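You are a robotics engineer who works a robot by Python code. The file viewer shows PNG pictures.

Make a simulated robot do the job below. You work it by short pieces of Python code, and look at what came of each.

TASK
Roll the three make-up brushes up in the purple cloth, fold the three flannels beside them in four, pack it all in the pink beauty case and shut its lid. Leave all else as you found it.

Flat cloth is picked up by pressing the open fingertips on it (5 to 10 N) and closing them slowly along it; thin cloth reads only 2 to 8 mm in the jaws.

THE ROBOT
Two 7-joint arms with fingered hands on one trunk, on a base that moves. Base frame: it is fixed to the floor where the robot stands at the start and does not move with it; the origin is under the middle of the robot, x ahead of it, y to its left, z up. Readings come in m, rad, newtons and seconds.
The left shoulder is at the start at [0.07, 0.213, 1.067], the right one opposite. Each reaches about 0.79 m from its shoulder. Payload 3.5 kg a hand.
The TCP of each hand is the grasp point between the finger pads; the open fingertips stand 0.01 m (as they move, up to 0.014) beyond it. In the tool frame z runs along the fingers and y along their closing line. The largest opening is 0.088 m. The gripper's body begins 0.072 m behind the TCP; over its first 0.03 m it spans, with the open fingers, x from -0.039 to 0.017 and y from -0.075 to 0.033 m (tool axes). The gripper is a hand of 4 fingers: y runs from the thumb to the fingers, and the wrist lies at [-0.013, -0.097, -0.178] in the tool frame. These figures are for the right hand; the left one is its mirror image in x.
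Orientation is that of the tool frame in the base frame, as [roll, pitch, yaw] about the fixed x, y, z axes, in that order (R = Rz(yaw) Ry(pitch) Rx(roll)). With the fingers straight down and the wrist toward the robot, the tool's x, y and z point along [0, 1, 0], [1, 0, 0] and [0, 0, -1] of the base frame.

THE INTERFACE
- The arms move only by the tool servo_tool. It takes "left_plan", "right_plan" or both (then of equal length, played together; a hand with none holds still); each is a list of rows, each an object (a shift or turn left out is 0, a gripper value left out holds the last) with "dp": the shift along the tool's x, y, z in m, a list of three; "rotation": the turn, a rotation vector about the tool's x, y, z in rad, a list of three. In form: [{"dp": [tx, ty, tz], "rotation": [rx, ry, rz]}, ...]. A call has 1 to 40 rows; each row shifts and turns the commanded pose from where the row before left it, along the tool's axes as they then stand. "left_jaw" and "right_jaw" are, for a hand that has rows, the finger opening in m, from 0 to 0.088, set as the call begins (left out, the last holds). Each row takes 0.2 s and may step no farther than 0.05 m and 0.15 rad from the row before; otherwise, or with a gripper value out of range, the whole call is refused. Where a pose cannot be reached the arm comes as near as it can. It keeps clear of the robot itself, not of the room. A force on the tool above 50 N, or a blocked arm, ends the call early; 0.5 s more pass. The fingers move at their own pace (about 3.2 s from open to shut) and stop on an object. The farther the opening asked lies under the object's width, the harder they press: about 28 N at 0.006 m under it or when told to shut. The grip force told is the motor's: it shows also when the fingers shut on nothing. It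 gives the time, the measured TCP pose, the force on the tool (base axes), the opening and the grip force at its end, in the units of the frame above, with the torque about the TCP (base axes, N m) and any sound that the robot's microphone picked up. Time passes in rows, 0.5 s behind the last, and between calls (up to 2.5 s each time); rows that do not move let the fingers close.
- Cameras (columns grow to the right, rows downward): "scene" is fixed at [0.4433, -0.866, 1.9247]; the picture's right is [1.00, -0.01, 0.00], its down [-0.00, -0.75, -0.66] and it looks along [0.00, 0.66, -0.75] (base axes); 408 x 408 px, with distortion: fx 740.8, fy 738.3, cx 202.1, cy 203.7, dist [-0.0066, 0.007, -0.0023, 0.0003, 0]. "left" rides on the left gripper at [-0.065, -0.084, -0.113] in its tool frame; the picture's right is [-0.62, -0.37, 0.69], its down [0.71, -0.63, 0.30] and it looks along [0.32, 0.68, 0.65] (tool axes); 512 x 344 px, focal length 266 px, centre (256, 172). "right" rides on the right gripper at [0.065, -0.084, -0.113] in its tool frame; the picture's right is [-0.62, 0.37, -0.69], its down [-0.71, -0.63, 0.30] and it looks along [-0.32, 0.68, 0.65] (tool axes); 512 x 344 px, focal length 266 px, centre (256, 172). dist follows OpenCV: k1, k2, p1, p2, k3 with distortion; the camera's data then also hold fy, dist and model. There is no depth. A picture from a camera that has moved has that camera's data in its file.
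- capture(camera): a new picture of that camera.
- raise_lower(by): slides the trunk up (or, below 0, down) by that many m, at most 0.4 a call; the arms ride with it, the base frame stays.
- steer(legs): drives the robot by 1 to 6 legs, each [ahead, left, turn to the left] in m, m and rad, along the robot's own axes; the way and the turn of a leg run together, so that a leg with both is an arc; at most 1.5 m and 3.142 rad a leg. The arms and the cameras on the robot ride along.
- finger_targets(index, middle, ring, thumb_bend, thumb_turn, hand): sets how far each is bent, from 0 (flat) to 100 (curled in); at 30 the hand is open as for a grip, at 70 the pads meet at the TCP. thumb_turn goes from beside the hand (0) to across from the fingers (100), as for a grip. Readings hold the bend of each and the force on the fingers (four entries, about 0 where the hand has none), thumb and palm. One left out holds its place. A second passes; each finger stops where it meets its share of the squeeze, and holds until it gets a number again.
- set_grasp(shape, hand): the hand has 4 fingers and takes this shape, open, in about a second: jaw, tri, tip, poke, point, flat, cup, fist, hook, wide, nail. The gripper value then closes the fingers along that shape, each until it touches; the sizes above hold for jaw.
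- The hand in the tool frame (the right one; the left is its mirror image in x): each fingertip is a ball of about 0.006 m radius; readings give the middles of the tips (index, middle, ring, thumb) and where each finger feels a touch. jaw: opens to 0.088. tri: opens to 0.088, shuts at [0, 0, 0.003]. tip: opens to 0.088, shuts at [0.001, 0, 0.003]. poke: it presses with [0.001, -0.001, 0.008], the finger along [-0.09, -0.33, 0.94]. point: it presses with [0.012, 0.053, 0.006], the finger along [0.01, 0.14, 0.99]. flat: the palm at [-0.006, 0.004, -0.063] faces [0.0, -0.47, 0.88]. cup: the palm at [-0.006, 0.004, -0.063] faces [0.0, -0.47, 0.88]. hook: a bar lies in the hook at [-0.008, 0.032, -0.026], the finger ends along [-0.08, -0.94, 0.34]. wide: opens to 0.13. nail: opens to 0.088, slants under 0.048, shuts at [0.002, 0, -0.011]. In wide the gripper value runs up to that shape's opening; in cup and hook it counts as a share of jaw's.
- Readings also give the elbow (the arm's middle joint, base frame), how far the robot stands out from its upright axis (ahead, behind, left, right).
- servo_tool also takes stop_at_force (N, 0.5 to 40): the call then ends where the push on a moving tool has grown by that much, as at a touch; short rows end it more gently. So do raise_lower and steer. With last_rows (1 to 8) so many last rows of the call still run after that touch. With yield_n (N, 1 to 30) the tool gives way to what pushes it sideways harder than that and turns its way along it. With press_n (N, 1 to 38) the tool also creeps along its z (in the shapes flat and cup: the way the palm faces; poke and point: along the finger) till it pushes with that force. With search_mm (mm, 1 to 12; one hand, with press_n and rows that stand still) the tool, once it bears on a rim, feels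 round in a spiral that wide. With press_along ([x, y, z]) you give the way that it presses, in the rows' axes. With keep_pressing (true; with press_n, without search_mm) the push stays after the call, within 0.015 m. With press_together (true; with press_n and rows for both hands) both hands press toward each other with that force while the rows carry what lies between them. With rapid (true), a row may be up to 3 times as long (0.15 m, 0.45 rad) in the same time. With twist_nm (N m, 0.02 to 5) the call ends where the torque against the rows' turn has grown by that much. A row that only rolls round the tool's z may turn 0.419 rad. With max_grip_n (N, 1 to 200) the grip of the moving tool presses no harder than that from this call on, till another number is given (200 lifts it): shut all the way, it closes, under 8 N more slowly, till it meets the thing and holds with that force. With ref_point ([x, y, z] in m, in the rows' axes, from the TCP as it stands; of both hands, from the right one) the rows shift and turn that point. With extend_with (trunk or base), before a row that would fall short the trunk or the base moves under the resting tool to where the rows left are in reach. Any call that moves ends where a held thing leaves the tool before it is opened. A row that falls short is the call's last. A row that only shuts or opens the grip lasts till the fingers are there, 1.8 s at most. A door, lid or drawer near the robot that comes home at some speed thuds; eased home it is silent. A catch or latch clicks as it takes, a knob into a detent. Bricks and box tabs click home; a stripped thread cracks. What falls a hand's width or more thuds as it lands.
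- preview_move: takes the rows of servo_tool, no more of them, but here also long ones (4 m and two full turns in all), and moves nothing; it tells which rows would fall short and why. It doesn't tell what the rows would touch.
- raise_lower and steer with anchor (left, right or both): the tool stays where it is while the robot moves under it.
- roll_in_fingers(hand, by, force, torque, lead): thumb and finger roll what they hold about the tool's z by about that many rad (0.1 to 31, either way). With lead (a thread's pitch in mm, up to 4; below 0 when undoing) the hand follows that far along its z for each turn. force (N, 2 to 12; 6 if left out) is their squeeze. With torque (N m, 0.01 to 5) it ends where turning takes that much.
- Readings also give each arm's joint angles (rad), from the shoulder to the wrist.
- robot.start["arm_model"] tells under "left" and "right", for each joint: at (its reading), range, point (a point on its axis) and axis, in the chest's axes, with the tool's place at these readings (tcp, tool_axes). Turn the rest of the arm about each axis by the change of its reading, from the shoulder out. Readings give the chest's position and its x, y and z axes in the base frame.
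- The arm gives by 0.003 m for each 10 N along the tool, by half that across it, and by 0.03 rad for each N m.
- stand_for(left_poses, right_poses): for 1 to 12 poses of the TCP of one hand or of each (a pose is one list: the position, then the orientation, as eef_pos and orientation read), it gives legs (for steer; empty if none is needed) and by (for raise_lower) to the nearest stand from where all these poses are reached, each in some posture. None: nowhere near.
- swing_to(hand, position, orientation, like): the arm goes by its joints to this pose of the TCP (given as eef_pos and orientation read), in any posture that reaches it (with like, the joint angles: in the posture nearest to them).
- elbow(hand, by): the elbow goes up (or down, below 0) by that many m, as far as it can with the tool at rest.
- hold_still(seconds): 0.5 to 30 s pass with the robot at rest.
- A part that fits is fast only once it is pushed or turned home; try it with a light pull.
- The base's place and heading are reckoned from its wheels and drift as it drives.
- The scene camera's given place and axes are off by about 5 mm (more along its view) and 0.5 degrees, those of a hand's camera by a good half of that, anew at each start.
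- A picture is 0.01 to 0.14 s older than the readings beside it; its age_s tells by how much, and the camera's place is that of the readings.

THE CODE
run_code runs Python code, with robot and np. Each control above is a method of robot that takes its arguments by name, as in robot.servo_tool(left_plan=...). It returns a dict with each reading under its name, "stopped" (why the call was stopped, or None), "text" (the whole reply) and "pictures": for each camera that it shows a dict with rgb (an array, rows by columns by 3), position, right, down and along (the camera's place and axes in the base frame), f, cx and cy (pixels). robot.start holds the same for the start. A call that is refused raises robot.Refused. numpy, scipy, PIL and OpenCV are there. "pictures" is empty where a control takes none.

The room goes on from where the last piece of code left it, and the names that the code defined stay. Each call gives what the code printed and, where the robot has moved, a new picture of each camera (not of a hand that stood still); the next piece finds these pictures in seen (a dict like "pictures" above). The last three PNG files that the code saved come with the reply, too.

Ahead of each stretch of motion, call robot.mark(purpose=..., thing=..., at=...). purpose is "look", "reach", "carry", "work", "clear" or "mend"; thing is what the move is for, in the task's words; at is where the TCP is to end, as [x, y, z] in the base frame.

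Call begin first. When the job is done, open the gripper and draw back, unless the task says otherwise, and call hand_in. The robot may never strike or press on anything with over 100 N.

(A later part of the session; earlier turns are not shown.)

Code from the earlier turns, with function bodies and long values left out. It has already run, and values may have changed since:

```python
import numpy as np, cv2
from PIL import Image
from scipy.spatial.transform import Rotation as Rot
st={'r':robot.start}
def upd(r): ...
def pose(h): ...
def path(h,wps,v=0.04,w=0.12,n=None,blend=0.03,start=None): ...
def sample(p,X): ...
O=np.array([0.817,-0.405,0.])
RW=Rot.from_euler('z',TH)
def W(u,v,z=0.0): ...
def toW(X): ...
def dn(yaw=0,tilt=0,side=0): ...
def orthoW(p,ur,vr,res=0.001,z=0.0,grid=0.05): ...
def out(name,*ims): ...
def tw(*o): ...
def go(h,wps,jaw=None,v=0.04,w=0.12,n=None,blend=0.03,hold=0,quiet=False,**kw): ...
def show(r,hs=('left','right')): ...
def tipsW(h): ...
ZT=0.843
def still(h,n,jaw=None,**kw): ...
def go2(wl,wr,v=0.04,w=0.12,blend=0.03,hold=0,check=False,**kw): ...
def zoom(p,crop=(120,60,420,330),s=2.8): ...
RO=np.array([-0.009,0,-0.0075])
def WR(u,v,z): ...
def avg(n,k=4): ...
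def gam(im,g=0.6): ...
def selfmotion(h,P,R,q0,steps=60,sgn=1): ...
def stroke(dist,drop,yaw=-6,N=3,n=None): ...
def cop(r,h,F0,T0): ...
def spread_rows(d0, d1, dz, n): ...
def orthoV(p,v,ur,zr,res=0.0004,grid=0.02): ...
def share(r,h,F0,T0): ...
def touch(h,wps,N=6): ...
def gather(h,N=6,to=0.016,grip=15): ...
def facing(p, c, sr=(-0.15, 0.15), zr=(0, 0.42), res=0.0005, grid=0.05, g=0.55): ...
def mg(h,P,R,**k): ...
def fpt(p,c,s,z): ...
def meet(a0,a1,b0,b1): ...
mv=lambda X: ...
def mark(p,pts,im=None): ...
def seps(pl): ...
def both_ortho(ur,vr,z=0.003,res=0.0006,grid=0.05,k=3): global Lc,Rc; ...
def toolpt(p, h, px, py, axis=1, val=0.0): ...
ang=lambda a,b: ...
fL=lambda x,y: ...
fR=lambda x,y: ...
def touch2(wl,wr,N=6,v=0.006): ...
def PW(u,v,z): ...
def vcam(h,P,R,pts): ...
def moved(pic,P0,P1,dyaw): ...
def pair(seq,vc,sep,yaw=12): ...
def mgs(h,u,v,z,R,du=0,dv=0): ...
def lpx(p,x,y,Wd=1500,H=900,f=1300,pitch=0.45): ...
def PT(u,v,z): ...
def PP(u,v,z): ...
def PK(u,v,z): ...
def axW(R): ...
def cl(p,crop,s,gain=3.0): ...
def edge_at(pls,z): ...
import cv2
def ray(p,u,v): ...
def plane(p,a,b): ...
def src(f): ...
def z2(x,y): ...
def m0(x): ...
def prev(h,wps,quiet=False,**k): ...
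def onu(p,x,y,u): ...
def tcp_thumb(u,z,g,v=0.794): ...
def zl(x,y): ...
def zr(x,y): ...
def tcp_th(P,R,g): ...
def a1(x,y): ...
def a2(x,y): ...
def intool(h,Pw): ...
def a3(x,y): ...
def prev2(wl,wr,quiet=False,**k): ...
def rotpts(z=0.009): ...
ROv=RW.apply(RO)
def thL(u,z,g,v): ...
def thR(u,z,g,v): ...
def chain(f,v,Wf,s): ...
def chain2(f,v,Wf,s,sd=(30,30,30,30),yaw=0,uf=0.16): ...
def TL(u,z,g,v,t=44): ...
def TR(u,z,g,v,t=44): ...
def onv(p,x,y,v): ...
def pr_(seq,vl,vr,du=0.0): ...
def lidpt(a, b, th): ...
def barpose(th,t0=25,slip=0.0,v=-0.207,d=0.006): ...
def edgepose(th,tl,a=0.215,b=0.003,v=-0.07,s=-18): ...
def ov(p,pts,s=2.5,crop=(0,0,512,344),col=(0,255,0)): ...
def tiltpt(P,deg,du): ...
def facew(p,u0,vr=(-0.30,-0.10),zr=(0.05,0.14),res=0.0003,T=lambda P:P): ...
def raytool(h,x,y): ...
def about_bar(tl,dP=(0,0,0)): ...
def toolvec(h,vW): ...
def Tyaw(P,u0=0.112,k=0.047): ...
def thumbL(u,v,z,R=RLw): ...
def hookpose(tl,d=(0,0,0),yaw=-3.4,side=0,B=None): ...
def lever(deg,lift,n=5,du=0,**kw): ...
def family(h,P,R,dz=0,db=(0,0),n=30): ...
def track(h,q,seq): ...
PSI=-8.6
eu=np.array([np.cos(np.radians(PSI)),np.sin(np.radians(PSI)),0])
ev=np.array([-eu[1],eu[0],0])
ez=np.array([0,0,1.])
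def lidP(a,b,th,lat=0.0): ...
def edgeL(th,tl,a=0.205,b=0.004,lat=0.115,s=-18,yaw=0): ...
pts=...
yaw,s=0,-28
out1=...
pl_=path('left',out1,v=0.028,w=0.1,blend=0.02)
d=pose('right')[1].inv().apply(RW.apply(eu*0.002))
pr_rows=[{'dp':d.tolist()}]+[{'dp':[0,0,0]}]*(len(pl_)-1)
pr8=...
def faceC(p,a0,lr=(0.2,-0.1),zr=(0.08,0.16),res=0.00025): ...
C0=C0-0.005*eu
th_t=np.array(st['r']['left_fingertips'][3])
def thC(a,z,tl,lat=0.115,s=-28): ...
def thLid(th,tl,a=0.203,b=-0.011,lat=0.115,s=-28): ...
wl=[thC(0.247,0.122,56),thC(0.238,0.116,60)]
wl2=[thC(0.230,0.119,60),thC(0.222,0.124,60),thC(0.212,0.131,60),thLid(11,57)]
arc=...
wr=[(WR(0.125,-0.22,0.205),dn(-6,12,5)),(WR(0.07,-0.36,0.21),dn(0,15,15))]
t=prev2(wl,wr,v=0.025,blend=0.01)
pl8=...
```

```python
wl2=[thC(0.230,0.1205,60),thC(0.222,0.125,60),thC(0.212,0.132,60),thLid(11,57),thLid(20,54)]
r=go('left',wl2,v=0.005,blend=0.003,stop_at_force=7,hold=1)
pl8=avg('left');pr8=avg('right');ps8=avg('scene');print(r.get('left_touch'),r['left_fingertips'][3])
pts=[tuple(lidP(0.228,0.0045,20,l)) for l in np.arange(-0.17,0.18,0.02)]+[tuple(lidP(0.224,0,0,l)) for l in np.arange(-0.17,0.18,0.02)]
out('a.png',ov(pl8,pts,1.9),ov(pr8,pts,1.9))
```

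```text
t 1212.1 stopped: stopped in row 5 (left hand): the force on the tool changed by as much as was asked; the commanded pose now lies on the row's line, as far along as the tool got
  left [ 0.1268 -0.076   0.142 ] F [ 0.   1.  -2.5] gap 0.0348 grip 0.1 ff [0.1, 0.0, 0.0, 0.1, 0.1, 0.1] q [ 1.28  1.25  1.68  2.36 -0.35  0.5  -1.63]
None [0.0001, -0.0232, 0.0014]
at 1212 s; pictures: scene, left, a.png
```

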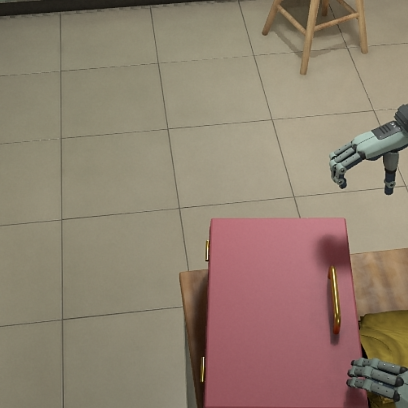

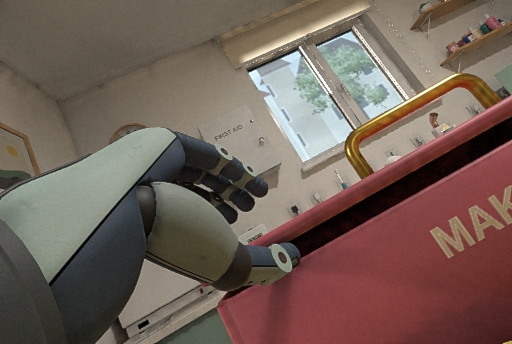

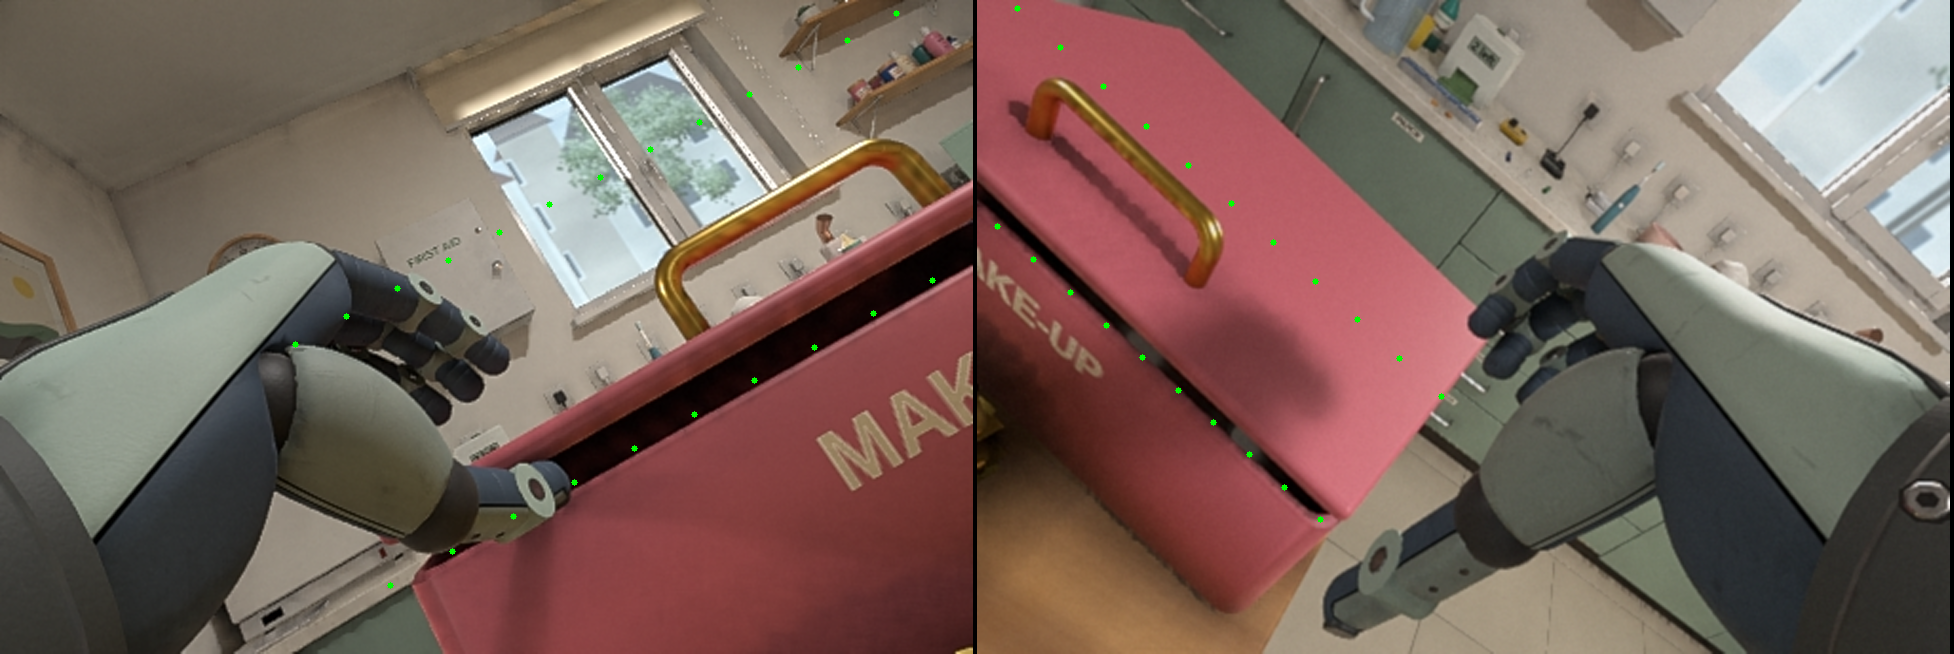

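```python
C0=C0+0.003*eu;PSI=-9.3;eu=np.array([np.cos(np.radians(PSI)),np.sin(np.radians(PSI)),0]);ev=np.array([-eu[1],eu[0],0])
print((tipsW('left')[3]-C0)@np.c_[eu,ev,ez])
wl2=[thC(0.2325,0.1225,60),thC(0.226,0.125,60),thC(0.216,0.132,60),thC(0.209,0.14,59)]
r=go('left',wl2,v=0.003,blend=0.002,stop_at_force=6,hold=1)
print((tipsW('left')[3]-C0)@np.c_[eu,ev,ez])
pl8=avg('left');pr8=avg('right');ps8=avg('scene');print(r.get('left_touch'),r['left_fingertips'][3])
out('a.png',zoom(pl8,(150,100,450,344),3),zoom(pr8,(0,0,300,344),2.1))
```

```text
[-0.2363  0.1135  0.0043]
t 1215.4 stopped: None
  left [ 0.1547 -0.0778  0.1628] F [-0.6  0.6 -3.1] gap 0.0351 grip 0.1 ff [0.0, 0.0, 0.0, 0.0, 1.0, 0.0] q [ 1.38  1.2   1.71  2.25 -0.21  0.46 -1.5 ]
[-0.2089  0.116   0.0243]
[None, None, None, [-0.0011, -0.0252, -0.0211]] [-0.0003, -0.0241, 0.0018]
at 1215 s; pictures: scene, left, a.png
```

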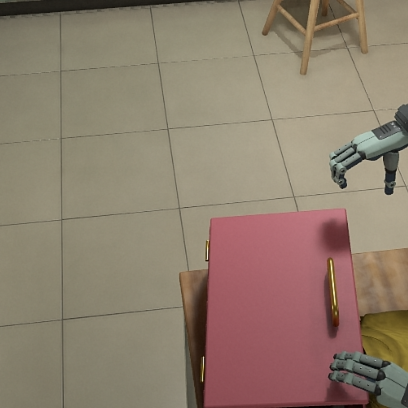

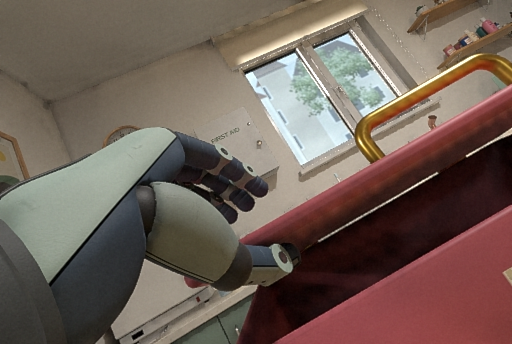

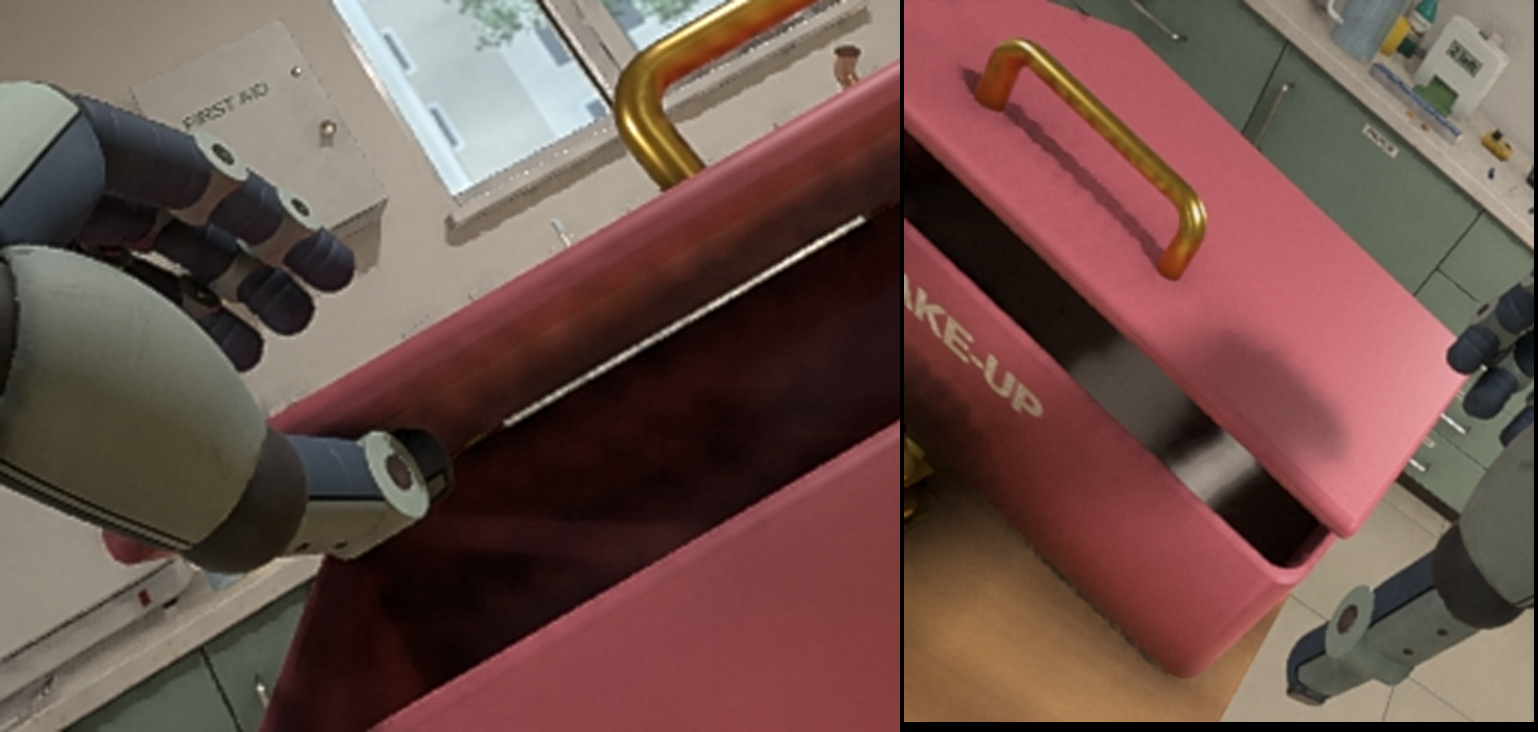

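```python
arc=[thLid(t,tl,a=a,b=b,s=s_) for t,tl,a,b,s_ in ((20,55,0.203,-0.012,-28),(32,52,0.202,-0.01,-25),(45,49,0.199,-0.009,-22),(58,46,0.194,-0.008,-20),(70,43,0.188,-0.007,-18),(82,41,0.183,-0.007,-18))]
arc2=[thLid(t,tl,a=a,b=b,s=s_) for t,tl,a,b,s_ in ((90,41,0.181,-0.007,-18),(98,41,0.177,-0.007,-18),(106,41,0.172,-0.007,-18))]
prev('left',arc+arc2,v=0.012,blend=0.01)
robot.mark(purpose='work',thing='lid of the pink beauty case',at=list(arc2[-1][0]))
r=go('left',arc,v=0.018,blend=0.012,hold=1)
pl8=avg('left');pr8=avg('right');ps8=avg('scene');print(r.get('left_touch'))
pts=[tuple(lidP(0.228,0.0045,82,l)) for l in np.arange(-0.17,0.18,0.02)]+[tuple(lidP(0.224,0,0,l)) for l in np.arange(-0.17,0.18,0.02)]+[tuple(lidP(0.0,0,0,l)) for l in np.arange(-0.17,0.18,0.02)]
out('a.png',ov(pl8,pts,1.9),ov(pr8,pts,1.9))
```

```text
30 every row is in reach
t 1219.9 stopped: None
  left [ 0.3353 -0.1069  0.3142] F [-0.1  0.7 -2. ] gap 0.0348 grip 0.0 ff [0.0, 0.1, 0.0, 0.0, 0.1, 0.0] q [ 1.99  0.47  1.76  1.08  0.72  0.16 -1.14]
None
at 1220 s; pictures: scene, left, a.png
```

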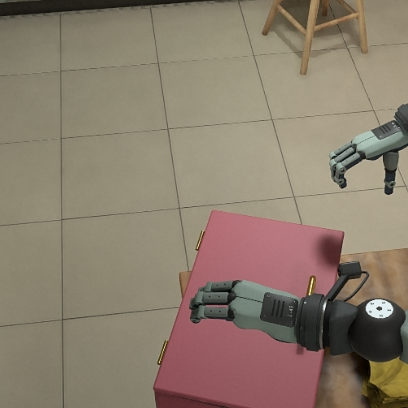

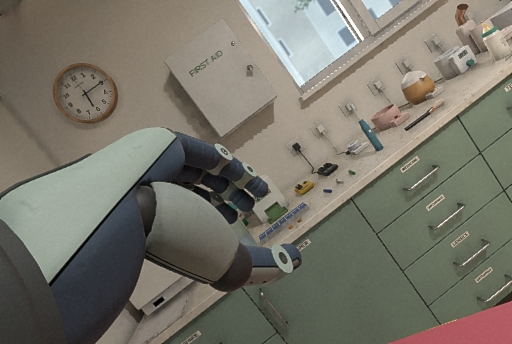

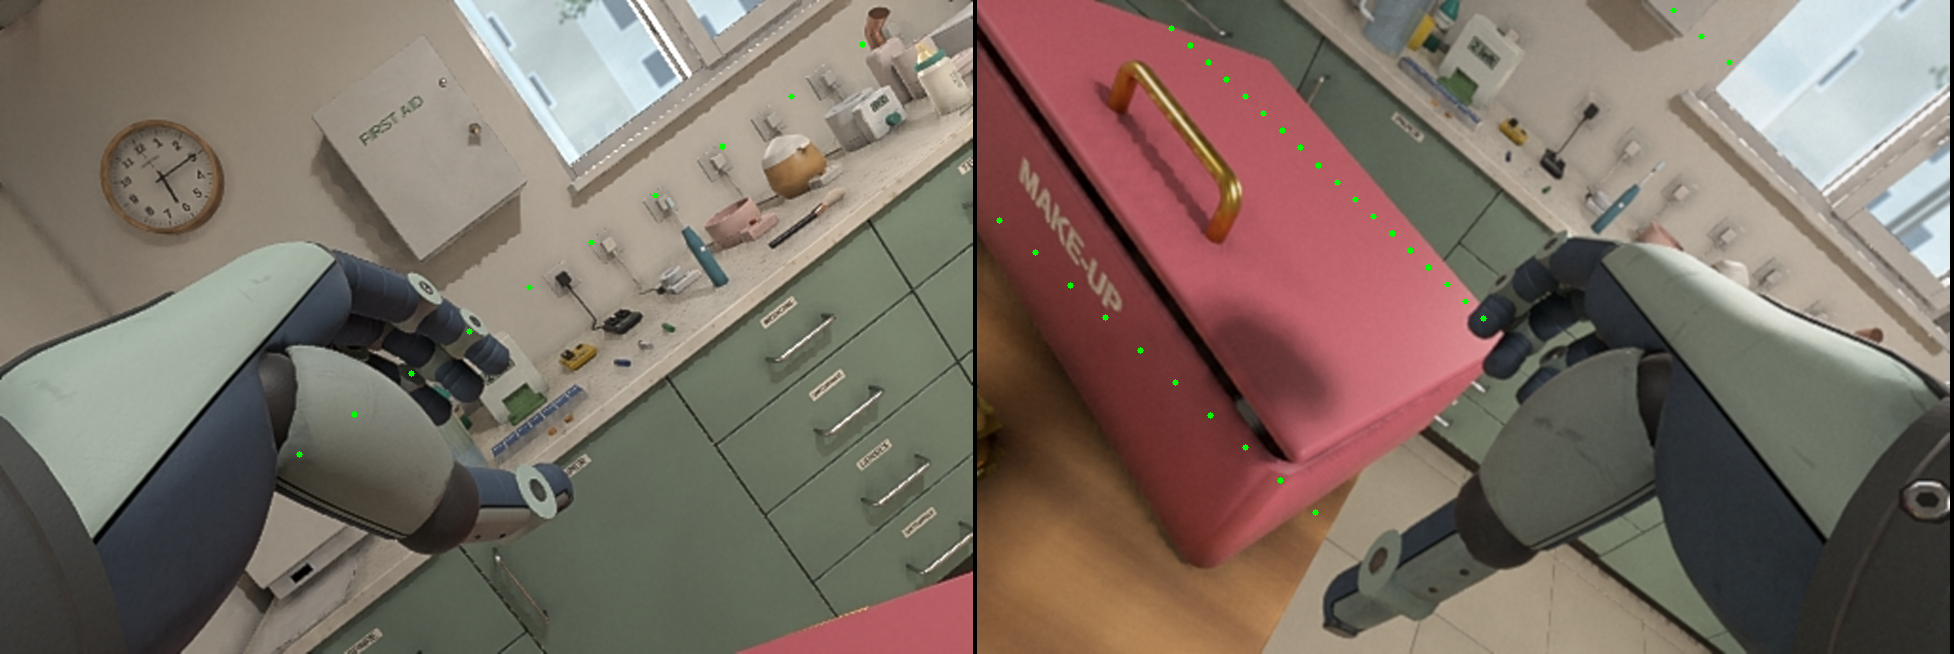

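```python
print([l for l in r['text'].split('\n') if 'sound' in l or 'hear' in l or 'thud' in l or 'mic' in l], list(r.keys()))
out('a.png',orthoW(ps8,(0.05,0.48),(-0.45,0.05),0.0006,0.125),orthoW(ps8,(0.0,0.48),(-0.45,0.05),0.0006,0.003))
out('b.png',orthoW(pr8,(0.0,0.48),(-0.45,0.05),0.0006,0.13),orthoW(pr8,(0.0,0.48),(-0.45,0.05),0.0006,0.003))
```

```text
[] ['stopped', 'text', 't', 'left_eef_pos', 'left_orientation', 'left_force', 'left_ft_torque', 'left_finger_gap', 'left_gripper_force', 'left_shape', 'left_bend', 'left_finger forces', 'left_fingertips', 'left_joint angles', 'left_elbow', 'right_eef_pos', 'right_orientation', 'right_force', 'right_ft_torque', 'right_finger_gap', 'right_gripper_force', 'right_shape', 'right_bend', 'right_finger forces', 'right_fingertips', 'right_joint angles', 'right_elbow', "left joints allow a turn about the tool's z of", 'trunk travel left (down, up)', 'robot x, y, heading', 'stands out', 'chest position', 'chest axes', 'pictures']
at 1220 s; pictures: a.png, b.png
```

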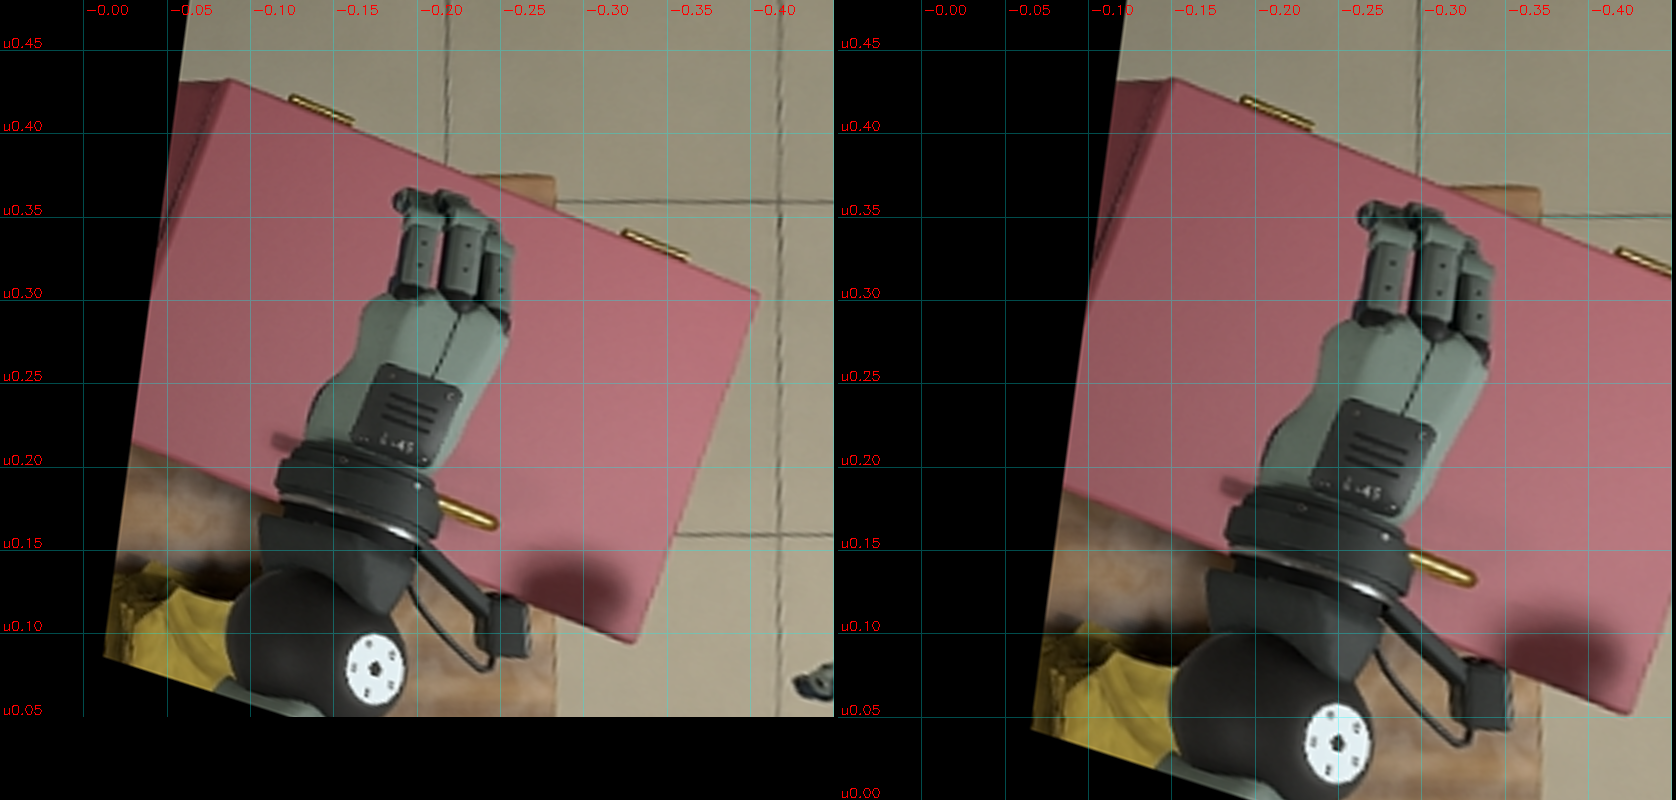

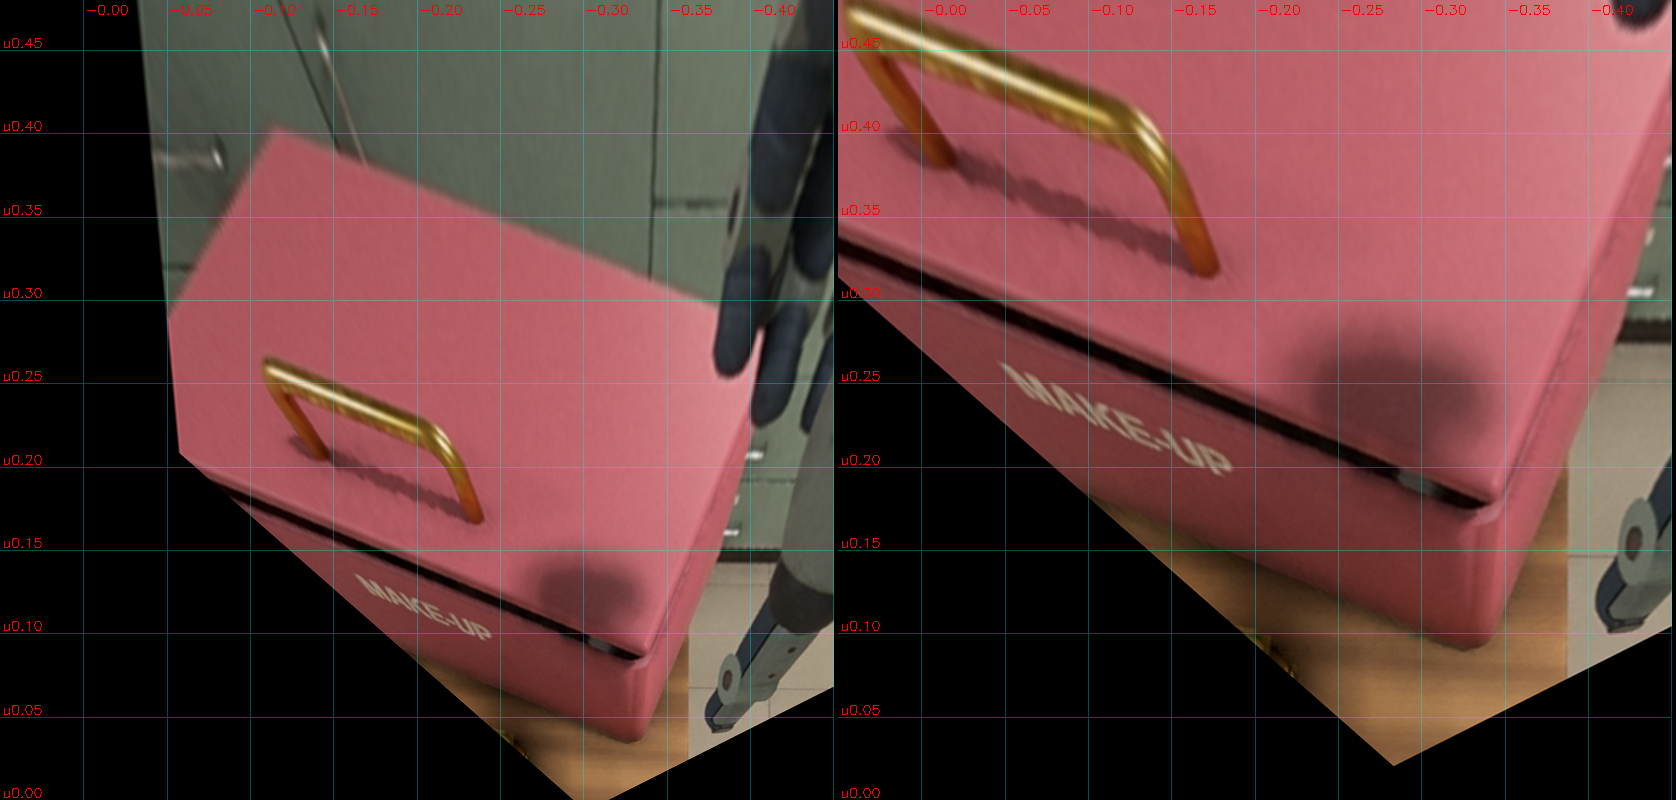

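```python
robot.mark(purpose='mend',thing='pink beauty case',at=list(W(0.19,-0.177,0.17)))
r=upd(robot.raise_lower(by=0.2,anchor='both'));show(r);print(r['trunk travel left (down, up)'])
def setcase(Hc,psi):
    # Hc: middle of the handle's feet (u,v)
    global C0,PSI,eu,ev
    PSI=psi;eu=np.array([np.cos(np.radians(psi)),np.sin(np.radians(psi)),0]);ev=np.array([-eu[1],eu[0],0])
    C0=np.array([Hc[0],Hc[1],0.117])+0.195*eu
setcase((0.18,-0.194),-22.2)
def barL(th,tl,lat=0.012,d=0.009,s=-4,dP=(0,0,0)):
    R=dn(PSI,tl,s);return (W(*(lidP(0.195,0.039,th,lat)+dP))+R.apply([0,0,d]),R)
def wallR(gap,lat=-0.135,z=0.075,tl=48,s=18):
    R=dn(PSI*0.5,tl,s);P=C0-(0.224+0.012+gap)*eu+lat*ev;P[2]=z;return (WR(*P),R)
wl=[(W(0.24,-0.15,0.27),dn(-18,24,-10)),barL(3,15,d=-0.025)]
wr=[(WR(0.06,-0.33,0.13),dn(-5,38,22)),wallR(0.02)]
prev2(wl,wr,v=0.03)
prev2(wl+[barL(3,15)],wr+[wallR(0)],v=0.03)
```

```text
t 1222.4 stopped: None
  left [ 0.3359 -0.1066  0.3134] F [-0.   0.5 -2.1] gap 0.0348 grip 0.1 ff [0.0, 0.0, 0.0, 0.1, 0.0, 0.0] q [ 1.71  0.63  1.71  1.4   0.45  0.34 -1.19]
  right [ 0.0599 -0.3606  0.2016] F [0.7 0.7 0.7] gap 0.0748 grip 0.0 ff [0.1, 0.1, 0.0, 0.1, 0.0, 0.0] q [ 2.44  1.03  1.09  2.51  1.03  0.4  -0.09]
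[-0.705, 0.135]
right hand would fall short: row 1, 2, 3, 4, 5, 6, 7, 8, 9 (row 1: joint 4 at its end (1 is at the shoulder); short by 0.006 m and 0.035 rad; another posture of the arm reaches the last pose; with extend_with the robot looks for a place from which the rows are in reach)
right hand would fall short: row 1, 2, 3, 4, 5, 6, 7, 8, 9 (row 1: joint 4 at its end (1 is at the shoulder); short by 0.006 m and 0.035 rad; another posture of the arm reaches the last pose; with extend_with the robot looks for a place from which the rows are in reach)
at 1222 s; pictures: scene
```

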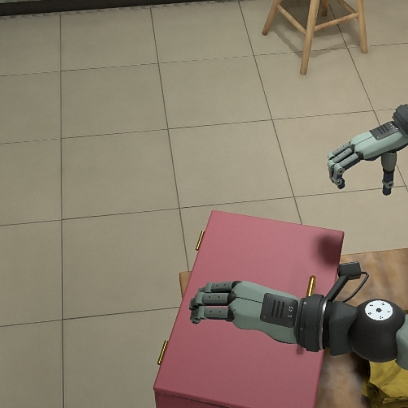

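```python
for tl,s in ((36,25),(42,28),(30,18),(48,30)):
    wr=[(WR(0.07,-0.35,0.14),dn(0,17,22)),(WR(0.065,-0.31,0.09),dn(-8,tl-6,s)),wallR(0.015,tl=tl,s=s)]
    P=WR(0.111,-0.335,0.075)
    more=[wallR(0,tl=tl,s=s),(P,dn(0,tl,s)),(WR(0.08,-0.335,0.12),dn(0,tl+5,s)),(WR(0.13,-0.32,0.29),dn(0,55,25)),(WR(0.2,-0.315,0.26),dn(0,58,22)),(WR(0.30,-0.315,0.32),dn(0,45,18)),(WR(0.40,-0.315,0.33),dn(0,36,15))]
    print(tl,s,prev('right',wr+more,v=0.04,w=0.14,quiet=True)[:250])
```

```text
36 25 right hand would fall short: row 2, 3, 4, 5, 19, 20 (row 2: joint 4 at its end (1 is at the shoulder); short by 0.023 m and 0.035 rad; another posture of the arm reaches the last pose; with extend_with the robot looks for a place from which the rows 
42 28 right hand would fall short: row 2, 3, 4, 5, 6, 19, 20, 21 (row 2: joint 4 at its end (1 is at the shoulder); short by 0.022 m and 0.035 rad; another posture of the arm reaches the last pose; with extend_with the robot looks for a place from which th
30 18 right hand would fall short: row 2, 3, 4, 5, 19, 20 (row 2: joint 4 at its end (1 is at the shoulder); short by 0.022 m and 0.035 rad; another posture of the arm reaches the last pose; with extend_with the robot looks for a place from which the rows 
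48 30 right hand would fall short: row 2, 3, 4, 5, 6, 20, 21, 22 (row 2: joint 4 at its end (1 is at the shoulder); short by 0.022 m and 0.035 rad; another posture of the arm reaches the last pose; with extend_with the robot looks for a place from which th
at 1222 s; pictures: scene
```

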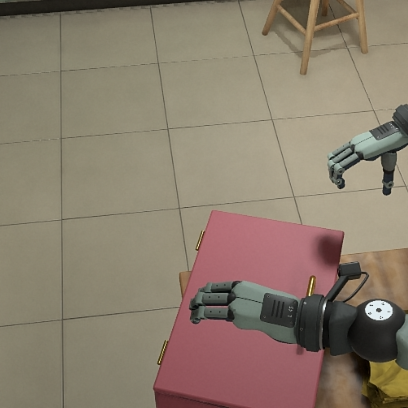

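```python
def wallR(gap,lat=-0.135,z=0.055,tl=12,s=5):
    R=dn(PSI,tl,s);P=C0-(0.224+0.026+gap)*eu+lat*ev;P[2]=z;return (WR(*P),R)
print(toW(wallR(0.012)[0])-RO)
for tl,s in ((8,5),(10,15),(5,0)):
    wr=[(WR(0.068,-0.33,0.16),dn(-10,tl+2,s+5)),wallR(0.012,tl=tl,s=s)]
    more=[wallR(0,tl=tl,s=s),(WR(0.097,-0.335,0.055),dn(0,tl,s))]
    m2=[(WR(0.085,-0.33,0.15),dn(0,tl+2,s+8)),(WR(0.15,-0.32,0.30),dn(0,50,28)),(WR(0.2,-0.315,0.26),dn(0,58,25)),(WR(0.30,-0.315,0.32),dn(0,48,20)),(WR(0.39,-0.315,0.33),dn(0,40,15))]
    print(tl,s,prev('right',wr+more,v=0.04,w=0.14,quiet=True)[:250])
    print('   ',prev('right',wr+more+m2,v=0.04,w=0.14,quiet=True)[:250])
```

```text
[ 0.067  -0.2937  0.055 ]
8 5 every row is in reach
    every row is in reach
10 15 right hand would fall short: row 2 (row 2: joint 4 at its end (1 is at the shoulder); short by 0.031 m and 0.105 rad; another posture of the arm reaches the last pose; with extend_with the robot looks for a place from which the rows are in reach)
    right hand would fall short: row 2 (row 2: joint 4 at its end (1 is at the shoulder); short by 0.034 m and 0.105 rad; another posture of the arm reaches the last pose; with extend_with the robot looks for a place from which the rows are in reach)
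5 0 every row is in reach
    every row is in reach
at 1222 s; pictures: scene
```

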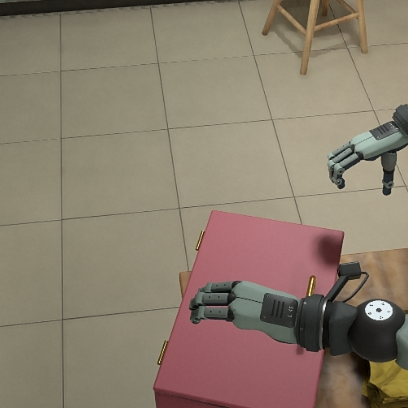

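```python
r=upd(robot.set_grasp(shape='jaw',hand='right'))
wr1=[(WR(0.066,-0.325,0.165),dn(-12,10,9))];wl1=[(W(0.225,-0.16,0.26),dn(-19,22,-9))]
a=dict(left_plan=path('left',wl1,n=11),right_plan=path('right',wr1,n=11))
t=robot.preview_move(**a)['text'];print(t[:150])
if 'every row' in t:
    r=upd(robot.servo_tool(**a,right_jaw=0,max_grip_n=14));show(r)
    go2([barL(3,15,d=-0.028)],[wallR(0.014,tl=8)],v=0.018,check=True)
    pl8=avg('left');pr8=avg('right');ps8=avg('scene')
    pts=[tuple(lidP(0.228,0.0045,3,l)) for l in np.arange(-0.17,0.18,0.02)]+[tuple(lidP(0.195,0.039,3,l)) for l in np.arange(-0.04,0.05,0.01)]+[tuple(lidP(0.195,0.009,3,l)) for l in (-0.05,0.05)]
    out('a.png',ov(pl8,pts,1.9),ov(pr8,pts,1.9))
```

```text
every row is in reach
left fingertips at the last pose, as now bent (base frame): [[0.552, -0.264, 1.109], [0.548, -0.278, 1.107], [0.546, -0.292, 1.1
t 1226.3 stopped: None
  left [ 0.2247 -0.1587  0.2597] F [-0.1  0.7 -1.6] gap 0.0348 grip 0.1 ff [0.0, 0.0, 0.1, 0.0, 0.0, 0.0] q [ 1.83  0.58  1.72  1.68  0.97  0.36 -0.86]
  right [ 0.0572 -0.3243  0.1583] F [1.1 0.2 0.8] gap 0.0127 grip 0.1 ff [0.0, 0.1, 0.0, 0.0, 0.0, 0.1] q [2.43 0.44 1.   2.47 1.21 0.41 0.62]
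t 1229.2 stopped: None
  left [ 0.1805 -0.1803  0.1941] F [-0.4  0.5 -1.8] gap 0.0348 grip 0.1 ff [0.0, 0.0, 0.1, 0.0, 0.1, 0.0] q [ 1.8   0.51  1.65  1.81  1.08  0.44 -0.72]
  right [ 0.056  -0.2925  0.0473] F [0.6 0.4 0.8] gap 0.0 grip 2.8 ff [0.1, 0.0, 0.0, 0.1, 0.0, 0.0] q [ 2.19 -0.09  0.8   2.27  1.22  0.46  1.1 ]
at 1230 s; pictures: scene, right, left, a.png
```

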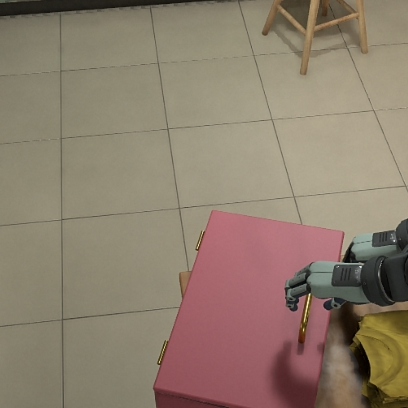

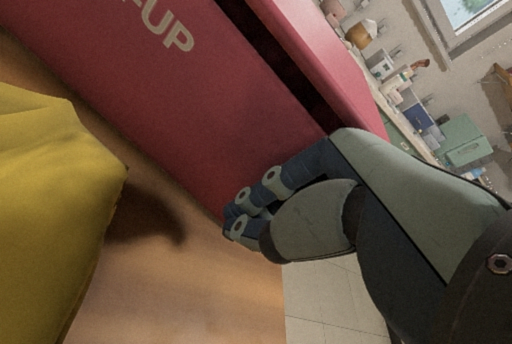

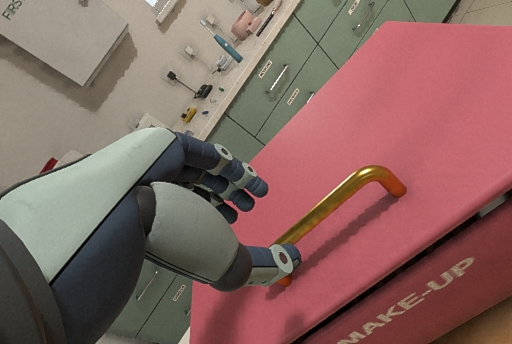

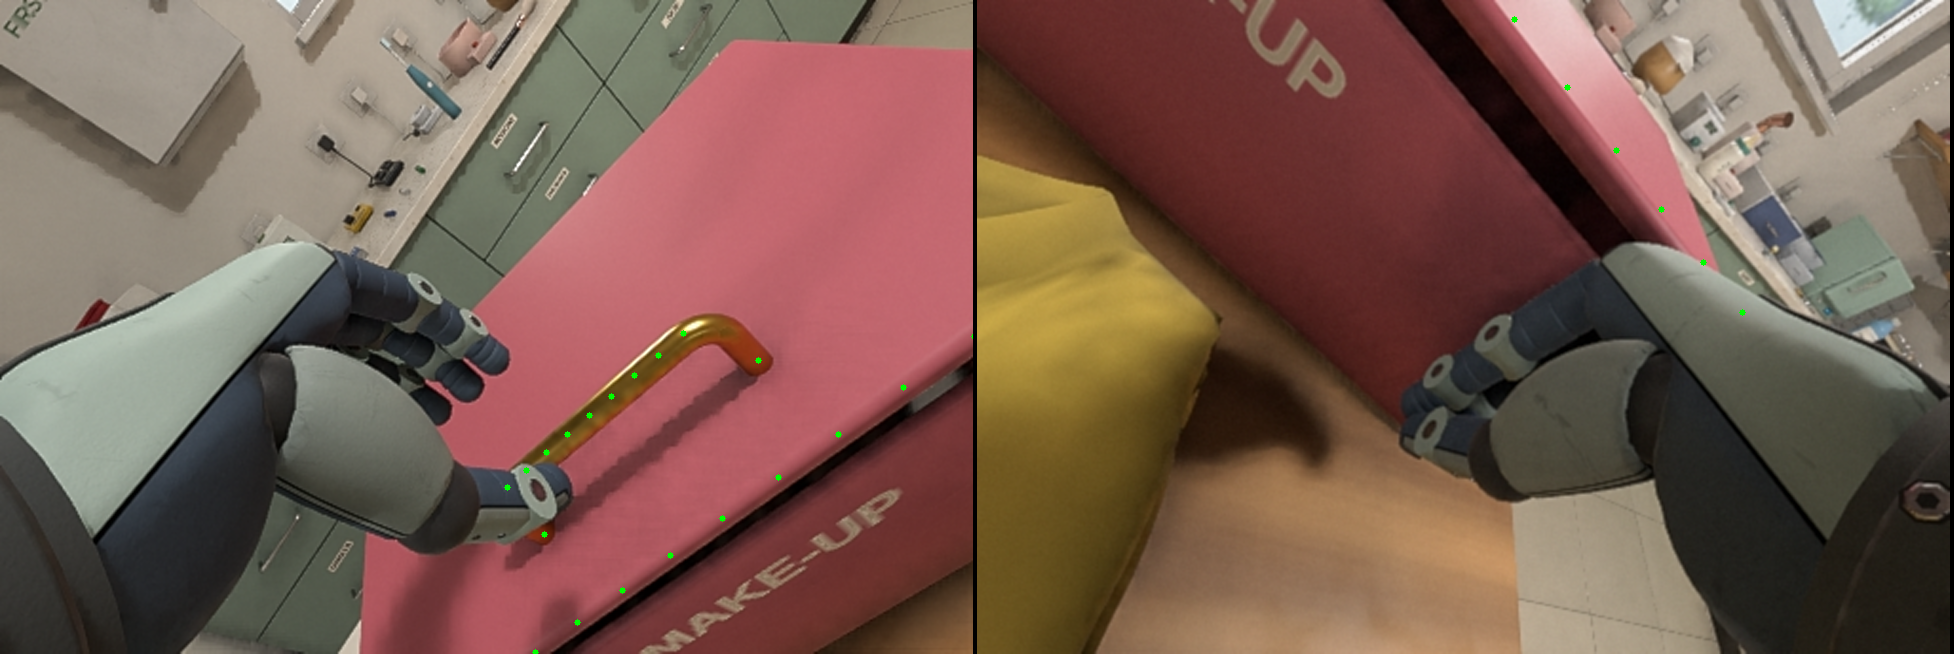

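```python
go2([barL(3,15,lat=0.008,d=0.008)],[wallR(0.004,tl=8)],v=0.008,check=True,stop_at_force=5)
r=still('left',6,jaw=0,max_grip_n=16);show(r,['right'])
print(r['left_fingertips'],r.get('left_touch'))
pl8=avg('left')
out('a.png',ov(pl8,pts,2.4))
```

```text
t 1231.7 stopped: stopped in row 7 (right hand): the force on the tool changed by as much as was asked; the commanded pose now lies on the row's line, as far along as the tool got
  left [ 0.1856 -0.1867  0.1662] F [-0.5  0.5 -1.6] gap 0.0348 grip 0.0 ff [0.0, 0.0, 0.0, 0.0, 0.0, 0.0] q [ 1.75  0.5   1.6   1.79  1.01  0.48 -0.76]
  right [ 0.0612 -0.2952  0.0475] F [-2.   1.5  1.4] gap 0.0 grip 3.1 ff [0.1, 2.7, 0.1, 0.0, 0.0, 0.0] q [ 2.19 -0.07  0.79  2.26  1.2   0.46  1.07]
t 1234.8 stopped: None
  left [ 0.186  -0.1865  0.1664] F [ 1.3  0.9 -1.1] gap 0.0041 grip 15.8 ff [9.5, 4.1, 2.8, 0.1, 15.1, 0.0] q [ 1.75  0.5   1.6   1.79  1.01  0.48 -0.76]
t 1234.8 stopped: None
  right [ 0.0612 -0.2952  0.0475] F [-2.2  1.2  1.2] gap 0.0 grip 2.6 ff [0.0, 3.0, 0.0, 0.0, 0.0, 0.0] q [ 2.19 -0.07  0.79  2.26  1.2   0.46  1.07]
[[-0.008, 0.0059, 0.0031], [0.0088, 0.007, 0.0026], [0.023, 0.0067, 0.0001], [-0.0003, -0.012, 0.0025]] [[-0.0069, 0.0035, 0.0027], [0.0087, 0.0029, 0.003], [0.0229, 0.0028, 0.0006], [0.0, -0.0066, 0.0031]]
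at 1235 s; pictures: scene, right, left, a.png
```

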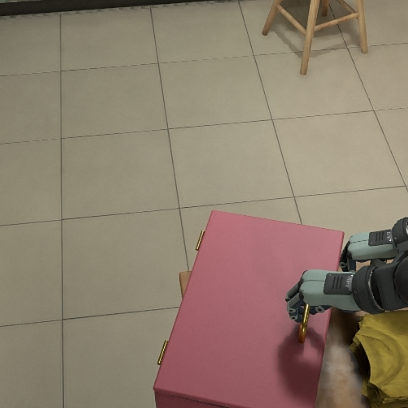

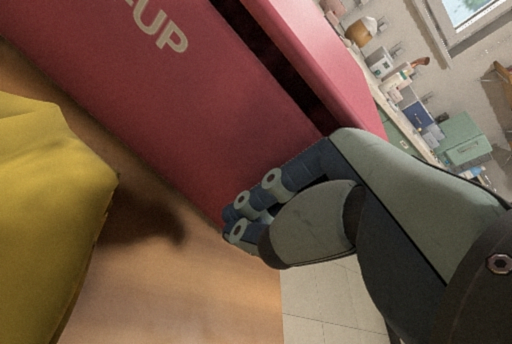

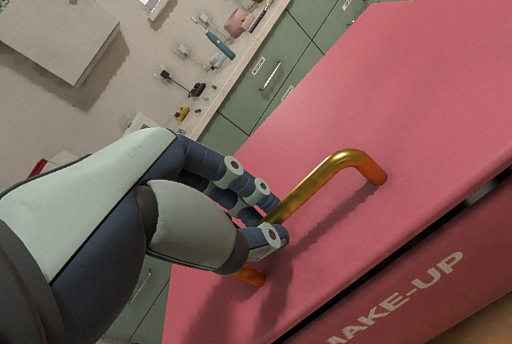

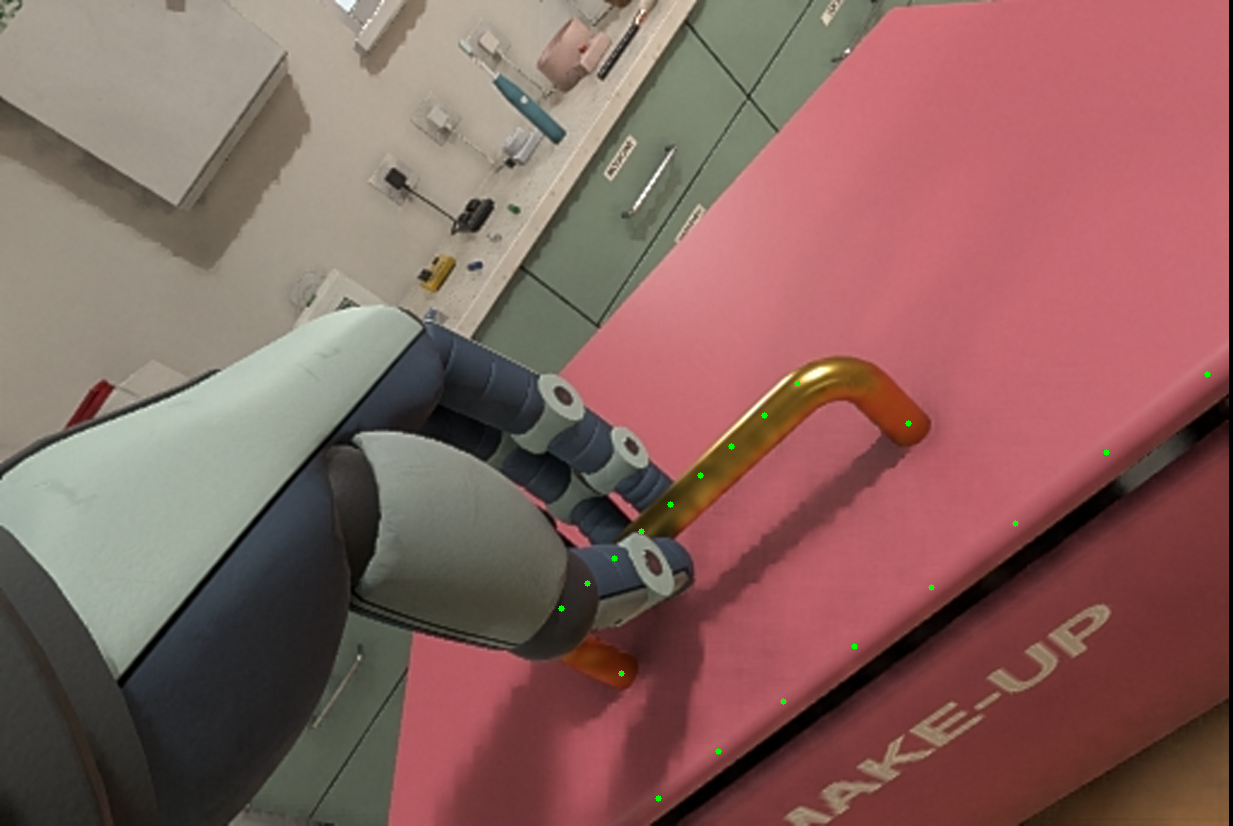

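```python
still('left',3,jaw=0.018)
p0,R0=pose('left')
go('left',[(p0+R0.apply([0,0.002,0.0095]),R0)],n=4)
r=still('left',4,jaw=0,max_grip_n=16);show(r,['right'])
print(r['left_fingertips'],r.get('left_touch'))
# rigid move of the case back to where it stood
def rigid(P,R,f,Hc0,Hc1,dpsi):
    Rz=Rot.from_euler('z',dpsi*f,degrees=True)
    A=W(Hc0[0],Hc0[1],0);B=W(Hc1[0],Hc1[1],0)
    return (A+(B-A)*f+Rz.apply(P-A),Rz*R)
pL,RLc=pose('left');pR,RRc=pose('right')
H0,H1=(0.179,-0.194),(0.152,-0.2)
wl=[rigid(pL+[0,0,0.003],RLc,f,H0,H1,22.2) for f in (0.25,0.5,0.75,1)]
wr=[rigid(pR-ROv,RRc,f,H0,H1,22.2) for f in (0.25,0.5,0.75,1)];wr=[(p+ROv,R) for p,R in wr]
print([toW(p).round(3) for p,R in wl],[toW(p).round(3) for p,R in wr])
prev2(wl,wr,v=0.004,w=0.03,blend=0)
```

```text
t 1236.5 stopped: None
  left [ 0.1854 -0.1868  0.1663] F [-0.5  0.2 -1.6] gap 0.0181 grip 0.1 ff [0.0, 0.0, 0.1, 0.0, 0.1, 0.0] q [ 1.75  0.5   1.6   1.79  1.01  0.48 -0.76]
t 1237.9 stopped: None
  left [ 0.1895 -0.1886  0.1581] F [-0.4  0.5 -1.6] gap 0.0181 grip 0.0 ff [0.0, 0.1, 0.1, 0.0, 0.0, 0.0] q [ 1.74  0.49  1.58  1.78  0.98  0.49 -0.78]
t 1239.6 stopped: None
  left [ 0.189  -0.1874  0.1573] F [-1.3  1.6 -1.5] gap 0.0024 grip 16.6 ff [8.7, 0.0, 1.5, 0.1, 11.1, 0.0] q [ 1.74  0.49  1.58  1.78  0.98  0.5  -0.78]
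t 1239.6 stopped: None
  right [ 0.0612 -0.2951  0.0475] F [-2.6  1.   1.2] gap 0.0 grip 2.7 ff [0.0, 3.3, 0.1, 0.0, 0.1, 0.0] q [ 2.19 -0.07  0.79  2.26  1.2   0.46  1.06]
[[-0.0079, 0.0003, 0.0014], [0.0083, 0.0005, 0.0017], [0.0233, -0.0012, -0.0006], [-0.0011, -0.0052, 0.0005]] [[-0.0075, 0.0027, -0.005], None, [0.024, 0.0021, -0.0093], [-0.0008, -0.0057, -0.0065]]
[array([ 0.182, -0.188,  0.16 ]), array([ 0.174, -0.189,  0.16 ]), array([ 0.166, -0.189,  0.16 ]), array([ 0.159, -0.19 ,  0.16 ])] [array([ 0.065, -0.307,  0.047]), array([ 0.069, -0.317,  0.047]), array([ 0.074, -0.327,  0.047]), array([ 0.08 , -0.335,  0.047])]
every row is in reach
at 1240 s; pictures: scene, left
```

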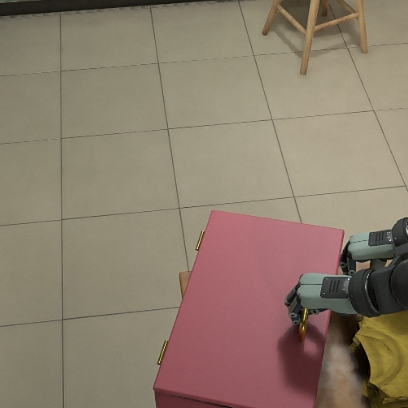

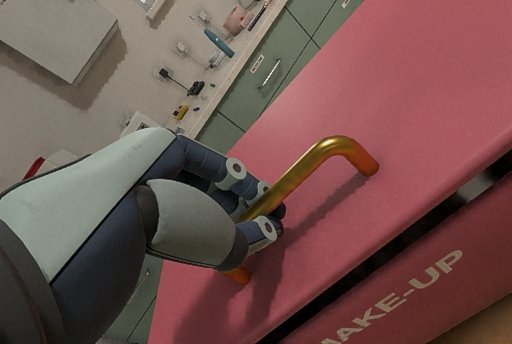

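```python
robot.mark(purpose='mend',thing='pink beauty case',at=list(wl[-1][0]))
r=go2(wl[:2],wr[:2],v=0.004,w=0.03,blend=0,stop_at_force=18)
pl8=avg('left');ps8=avg('scene')
out('a.png',zoom(pl8,(100,0,512,344),2),orthoW(ps8,(0.05,0.48),(-0.45,0.05),0.0006,0.125))
```

```text
t 1241.7 stopped: None
  left [ 0.1761 -0.1917  0.1597] F [ 6.5 -1.7 -4.8] gap 0.0 grip 16.5 ff [12.2, 0.1, 5.4, 0.1, 12.6, 0.0] q [ 1.79  0.39  1.57  1.82  1.21  0.62 -0.41]
  right [ 0.0695 -0.318   0.0472] F [-3.3  1.2  1.6] gap 0.0 grip 2.8 ff [0.1, 3.8, 0.0, 0.0, 0.0, 0.0] q [2.21 0.14 0.7  2.32 1.02 0.65 0.68]
at 1242 s; pictures: scene, right, left, a.png
```

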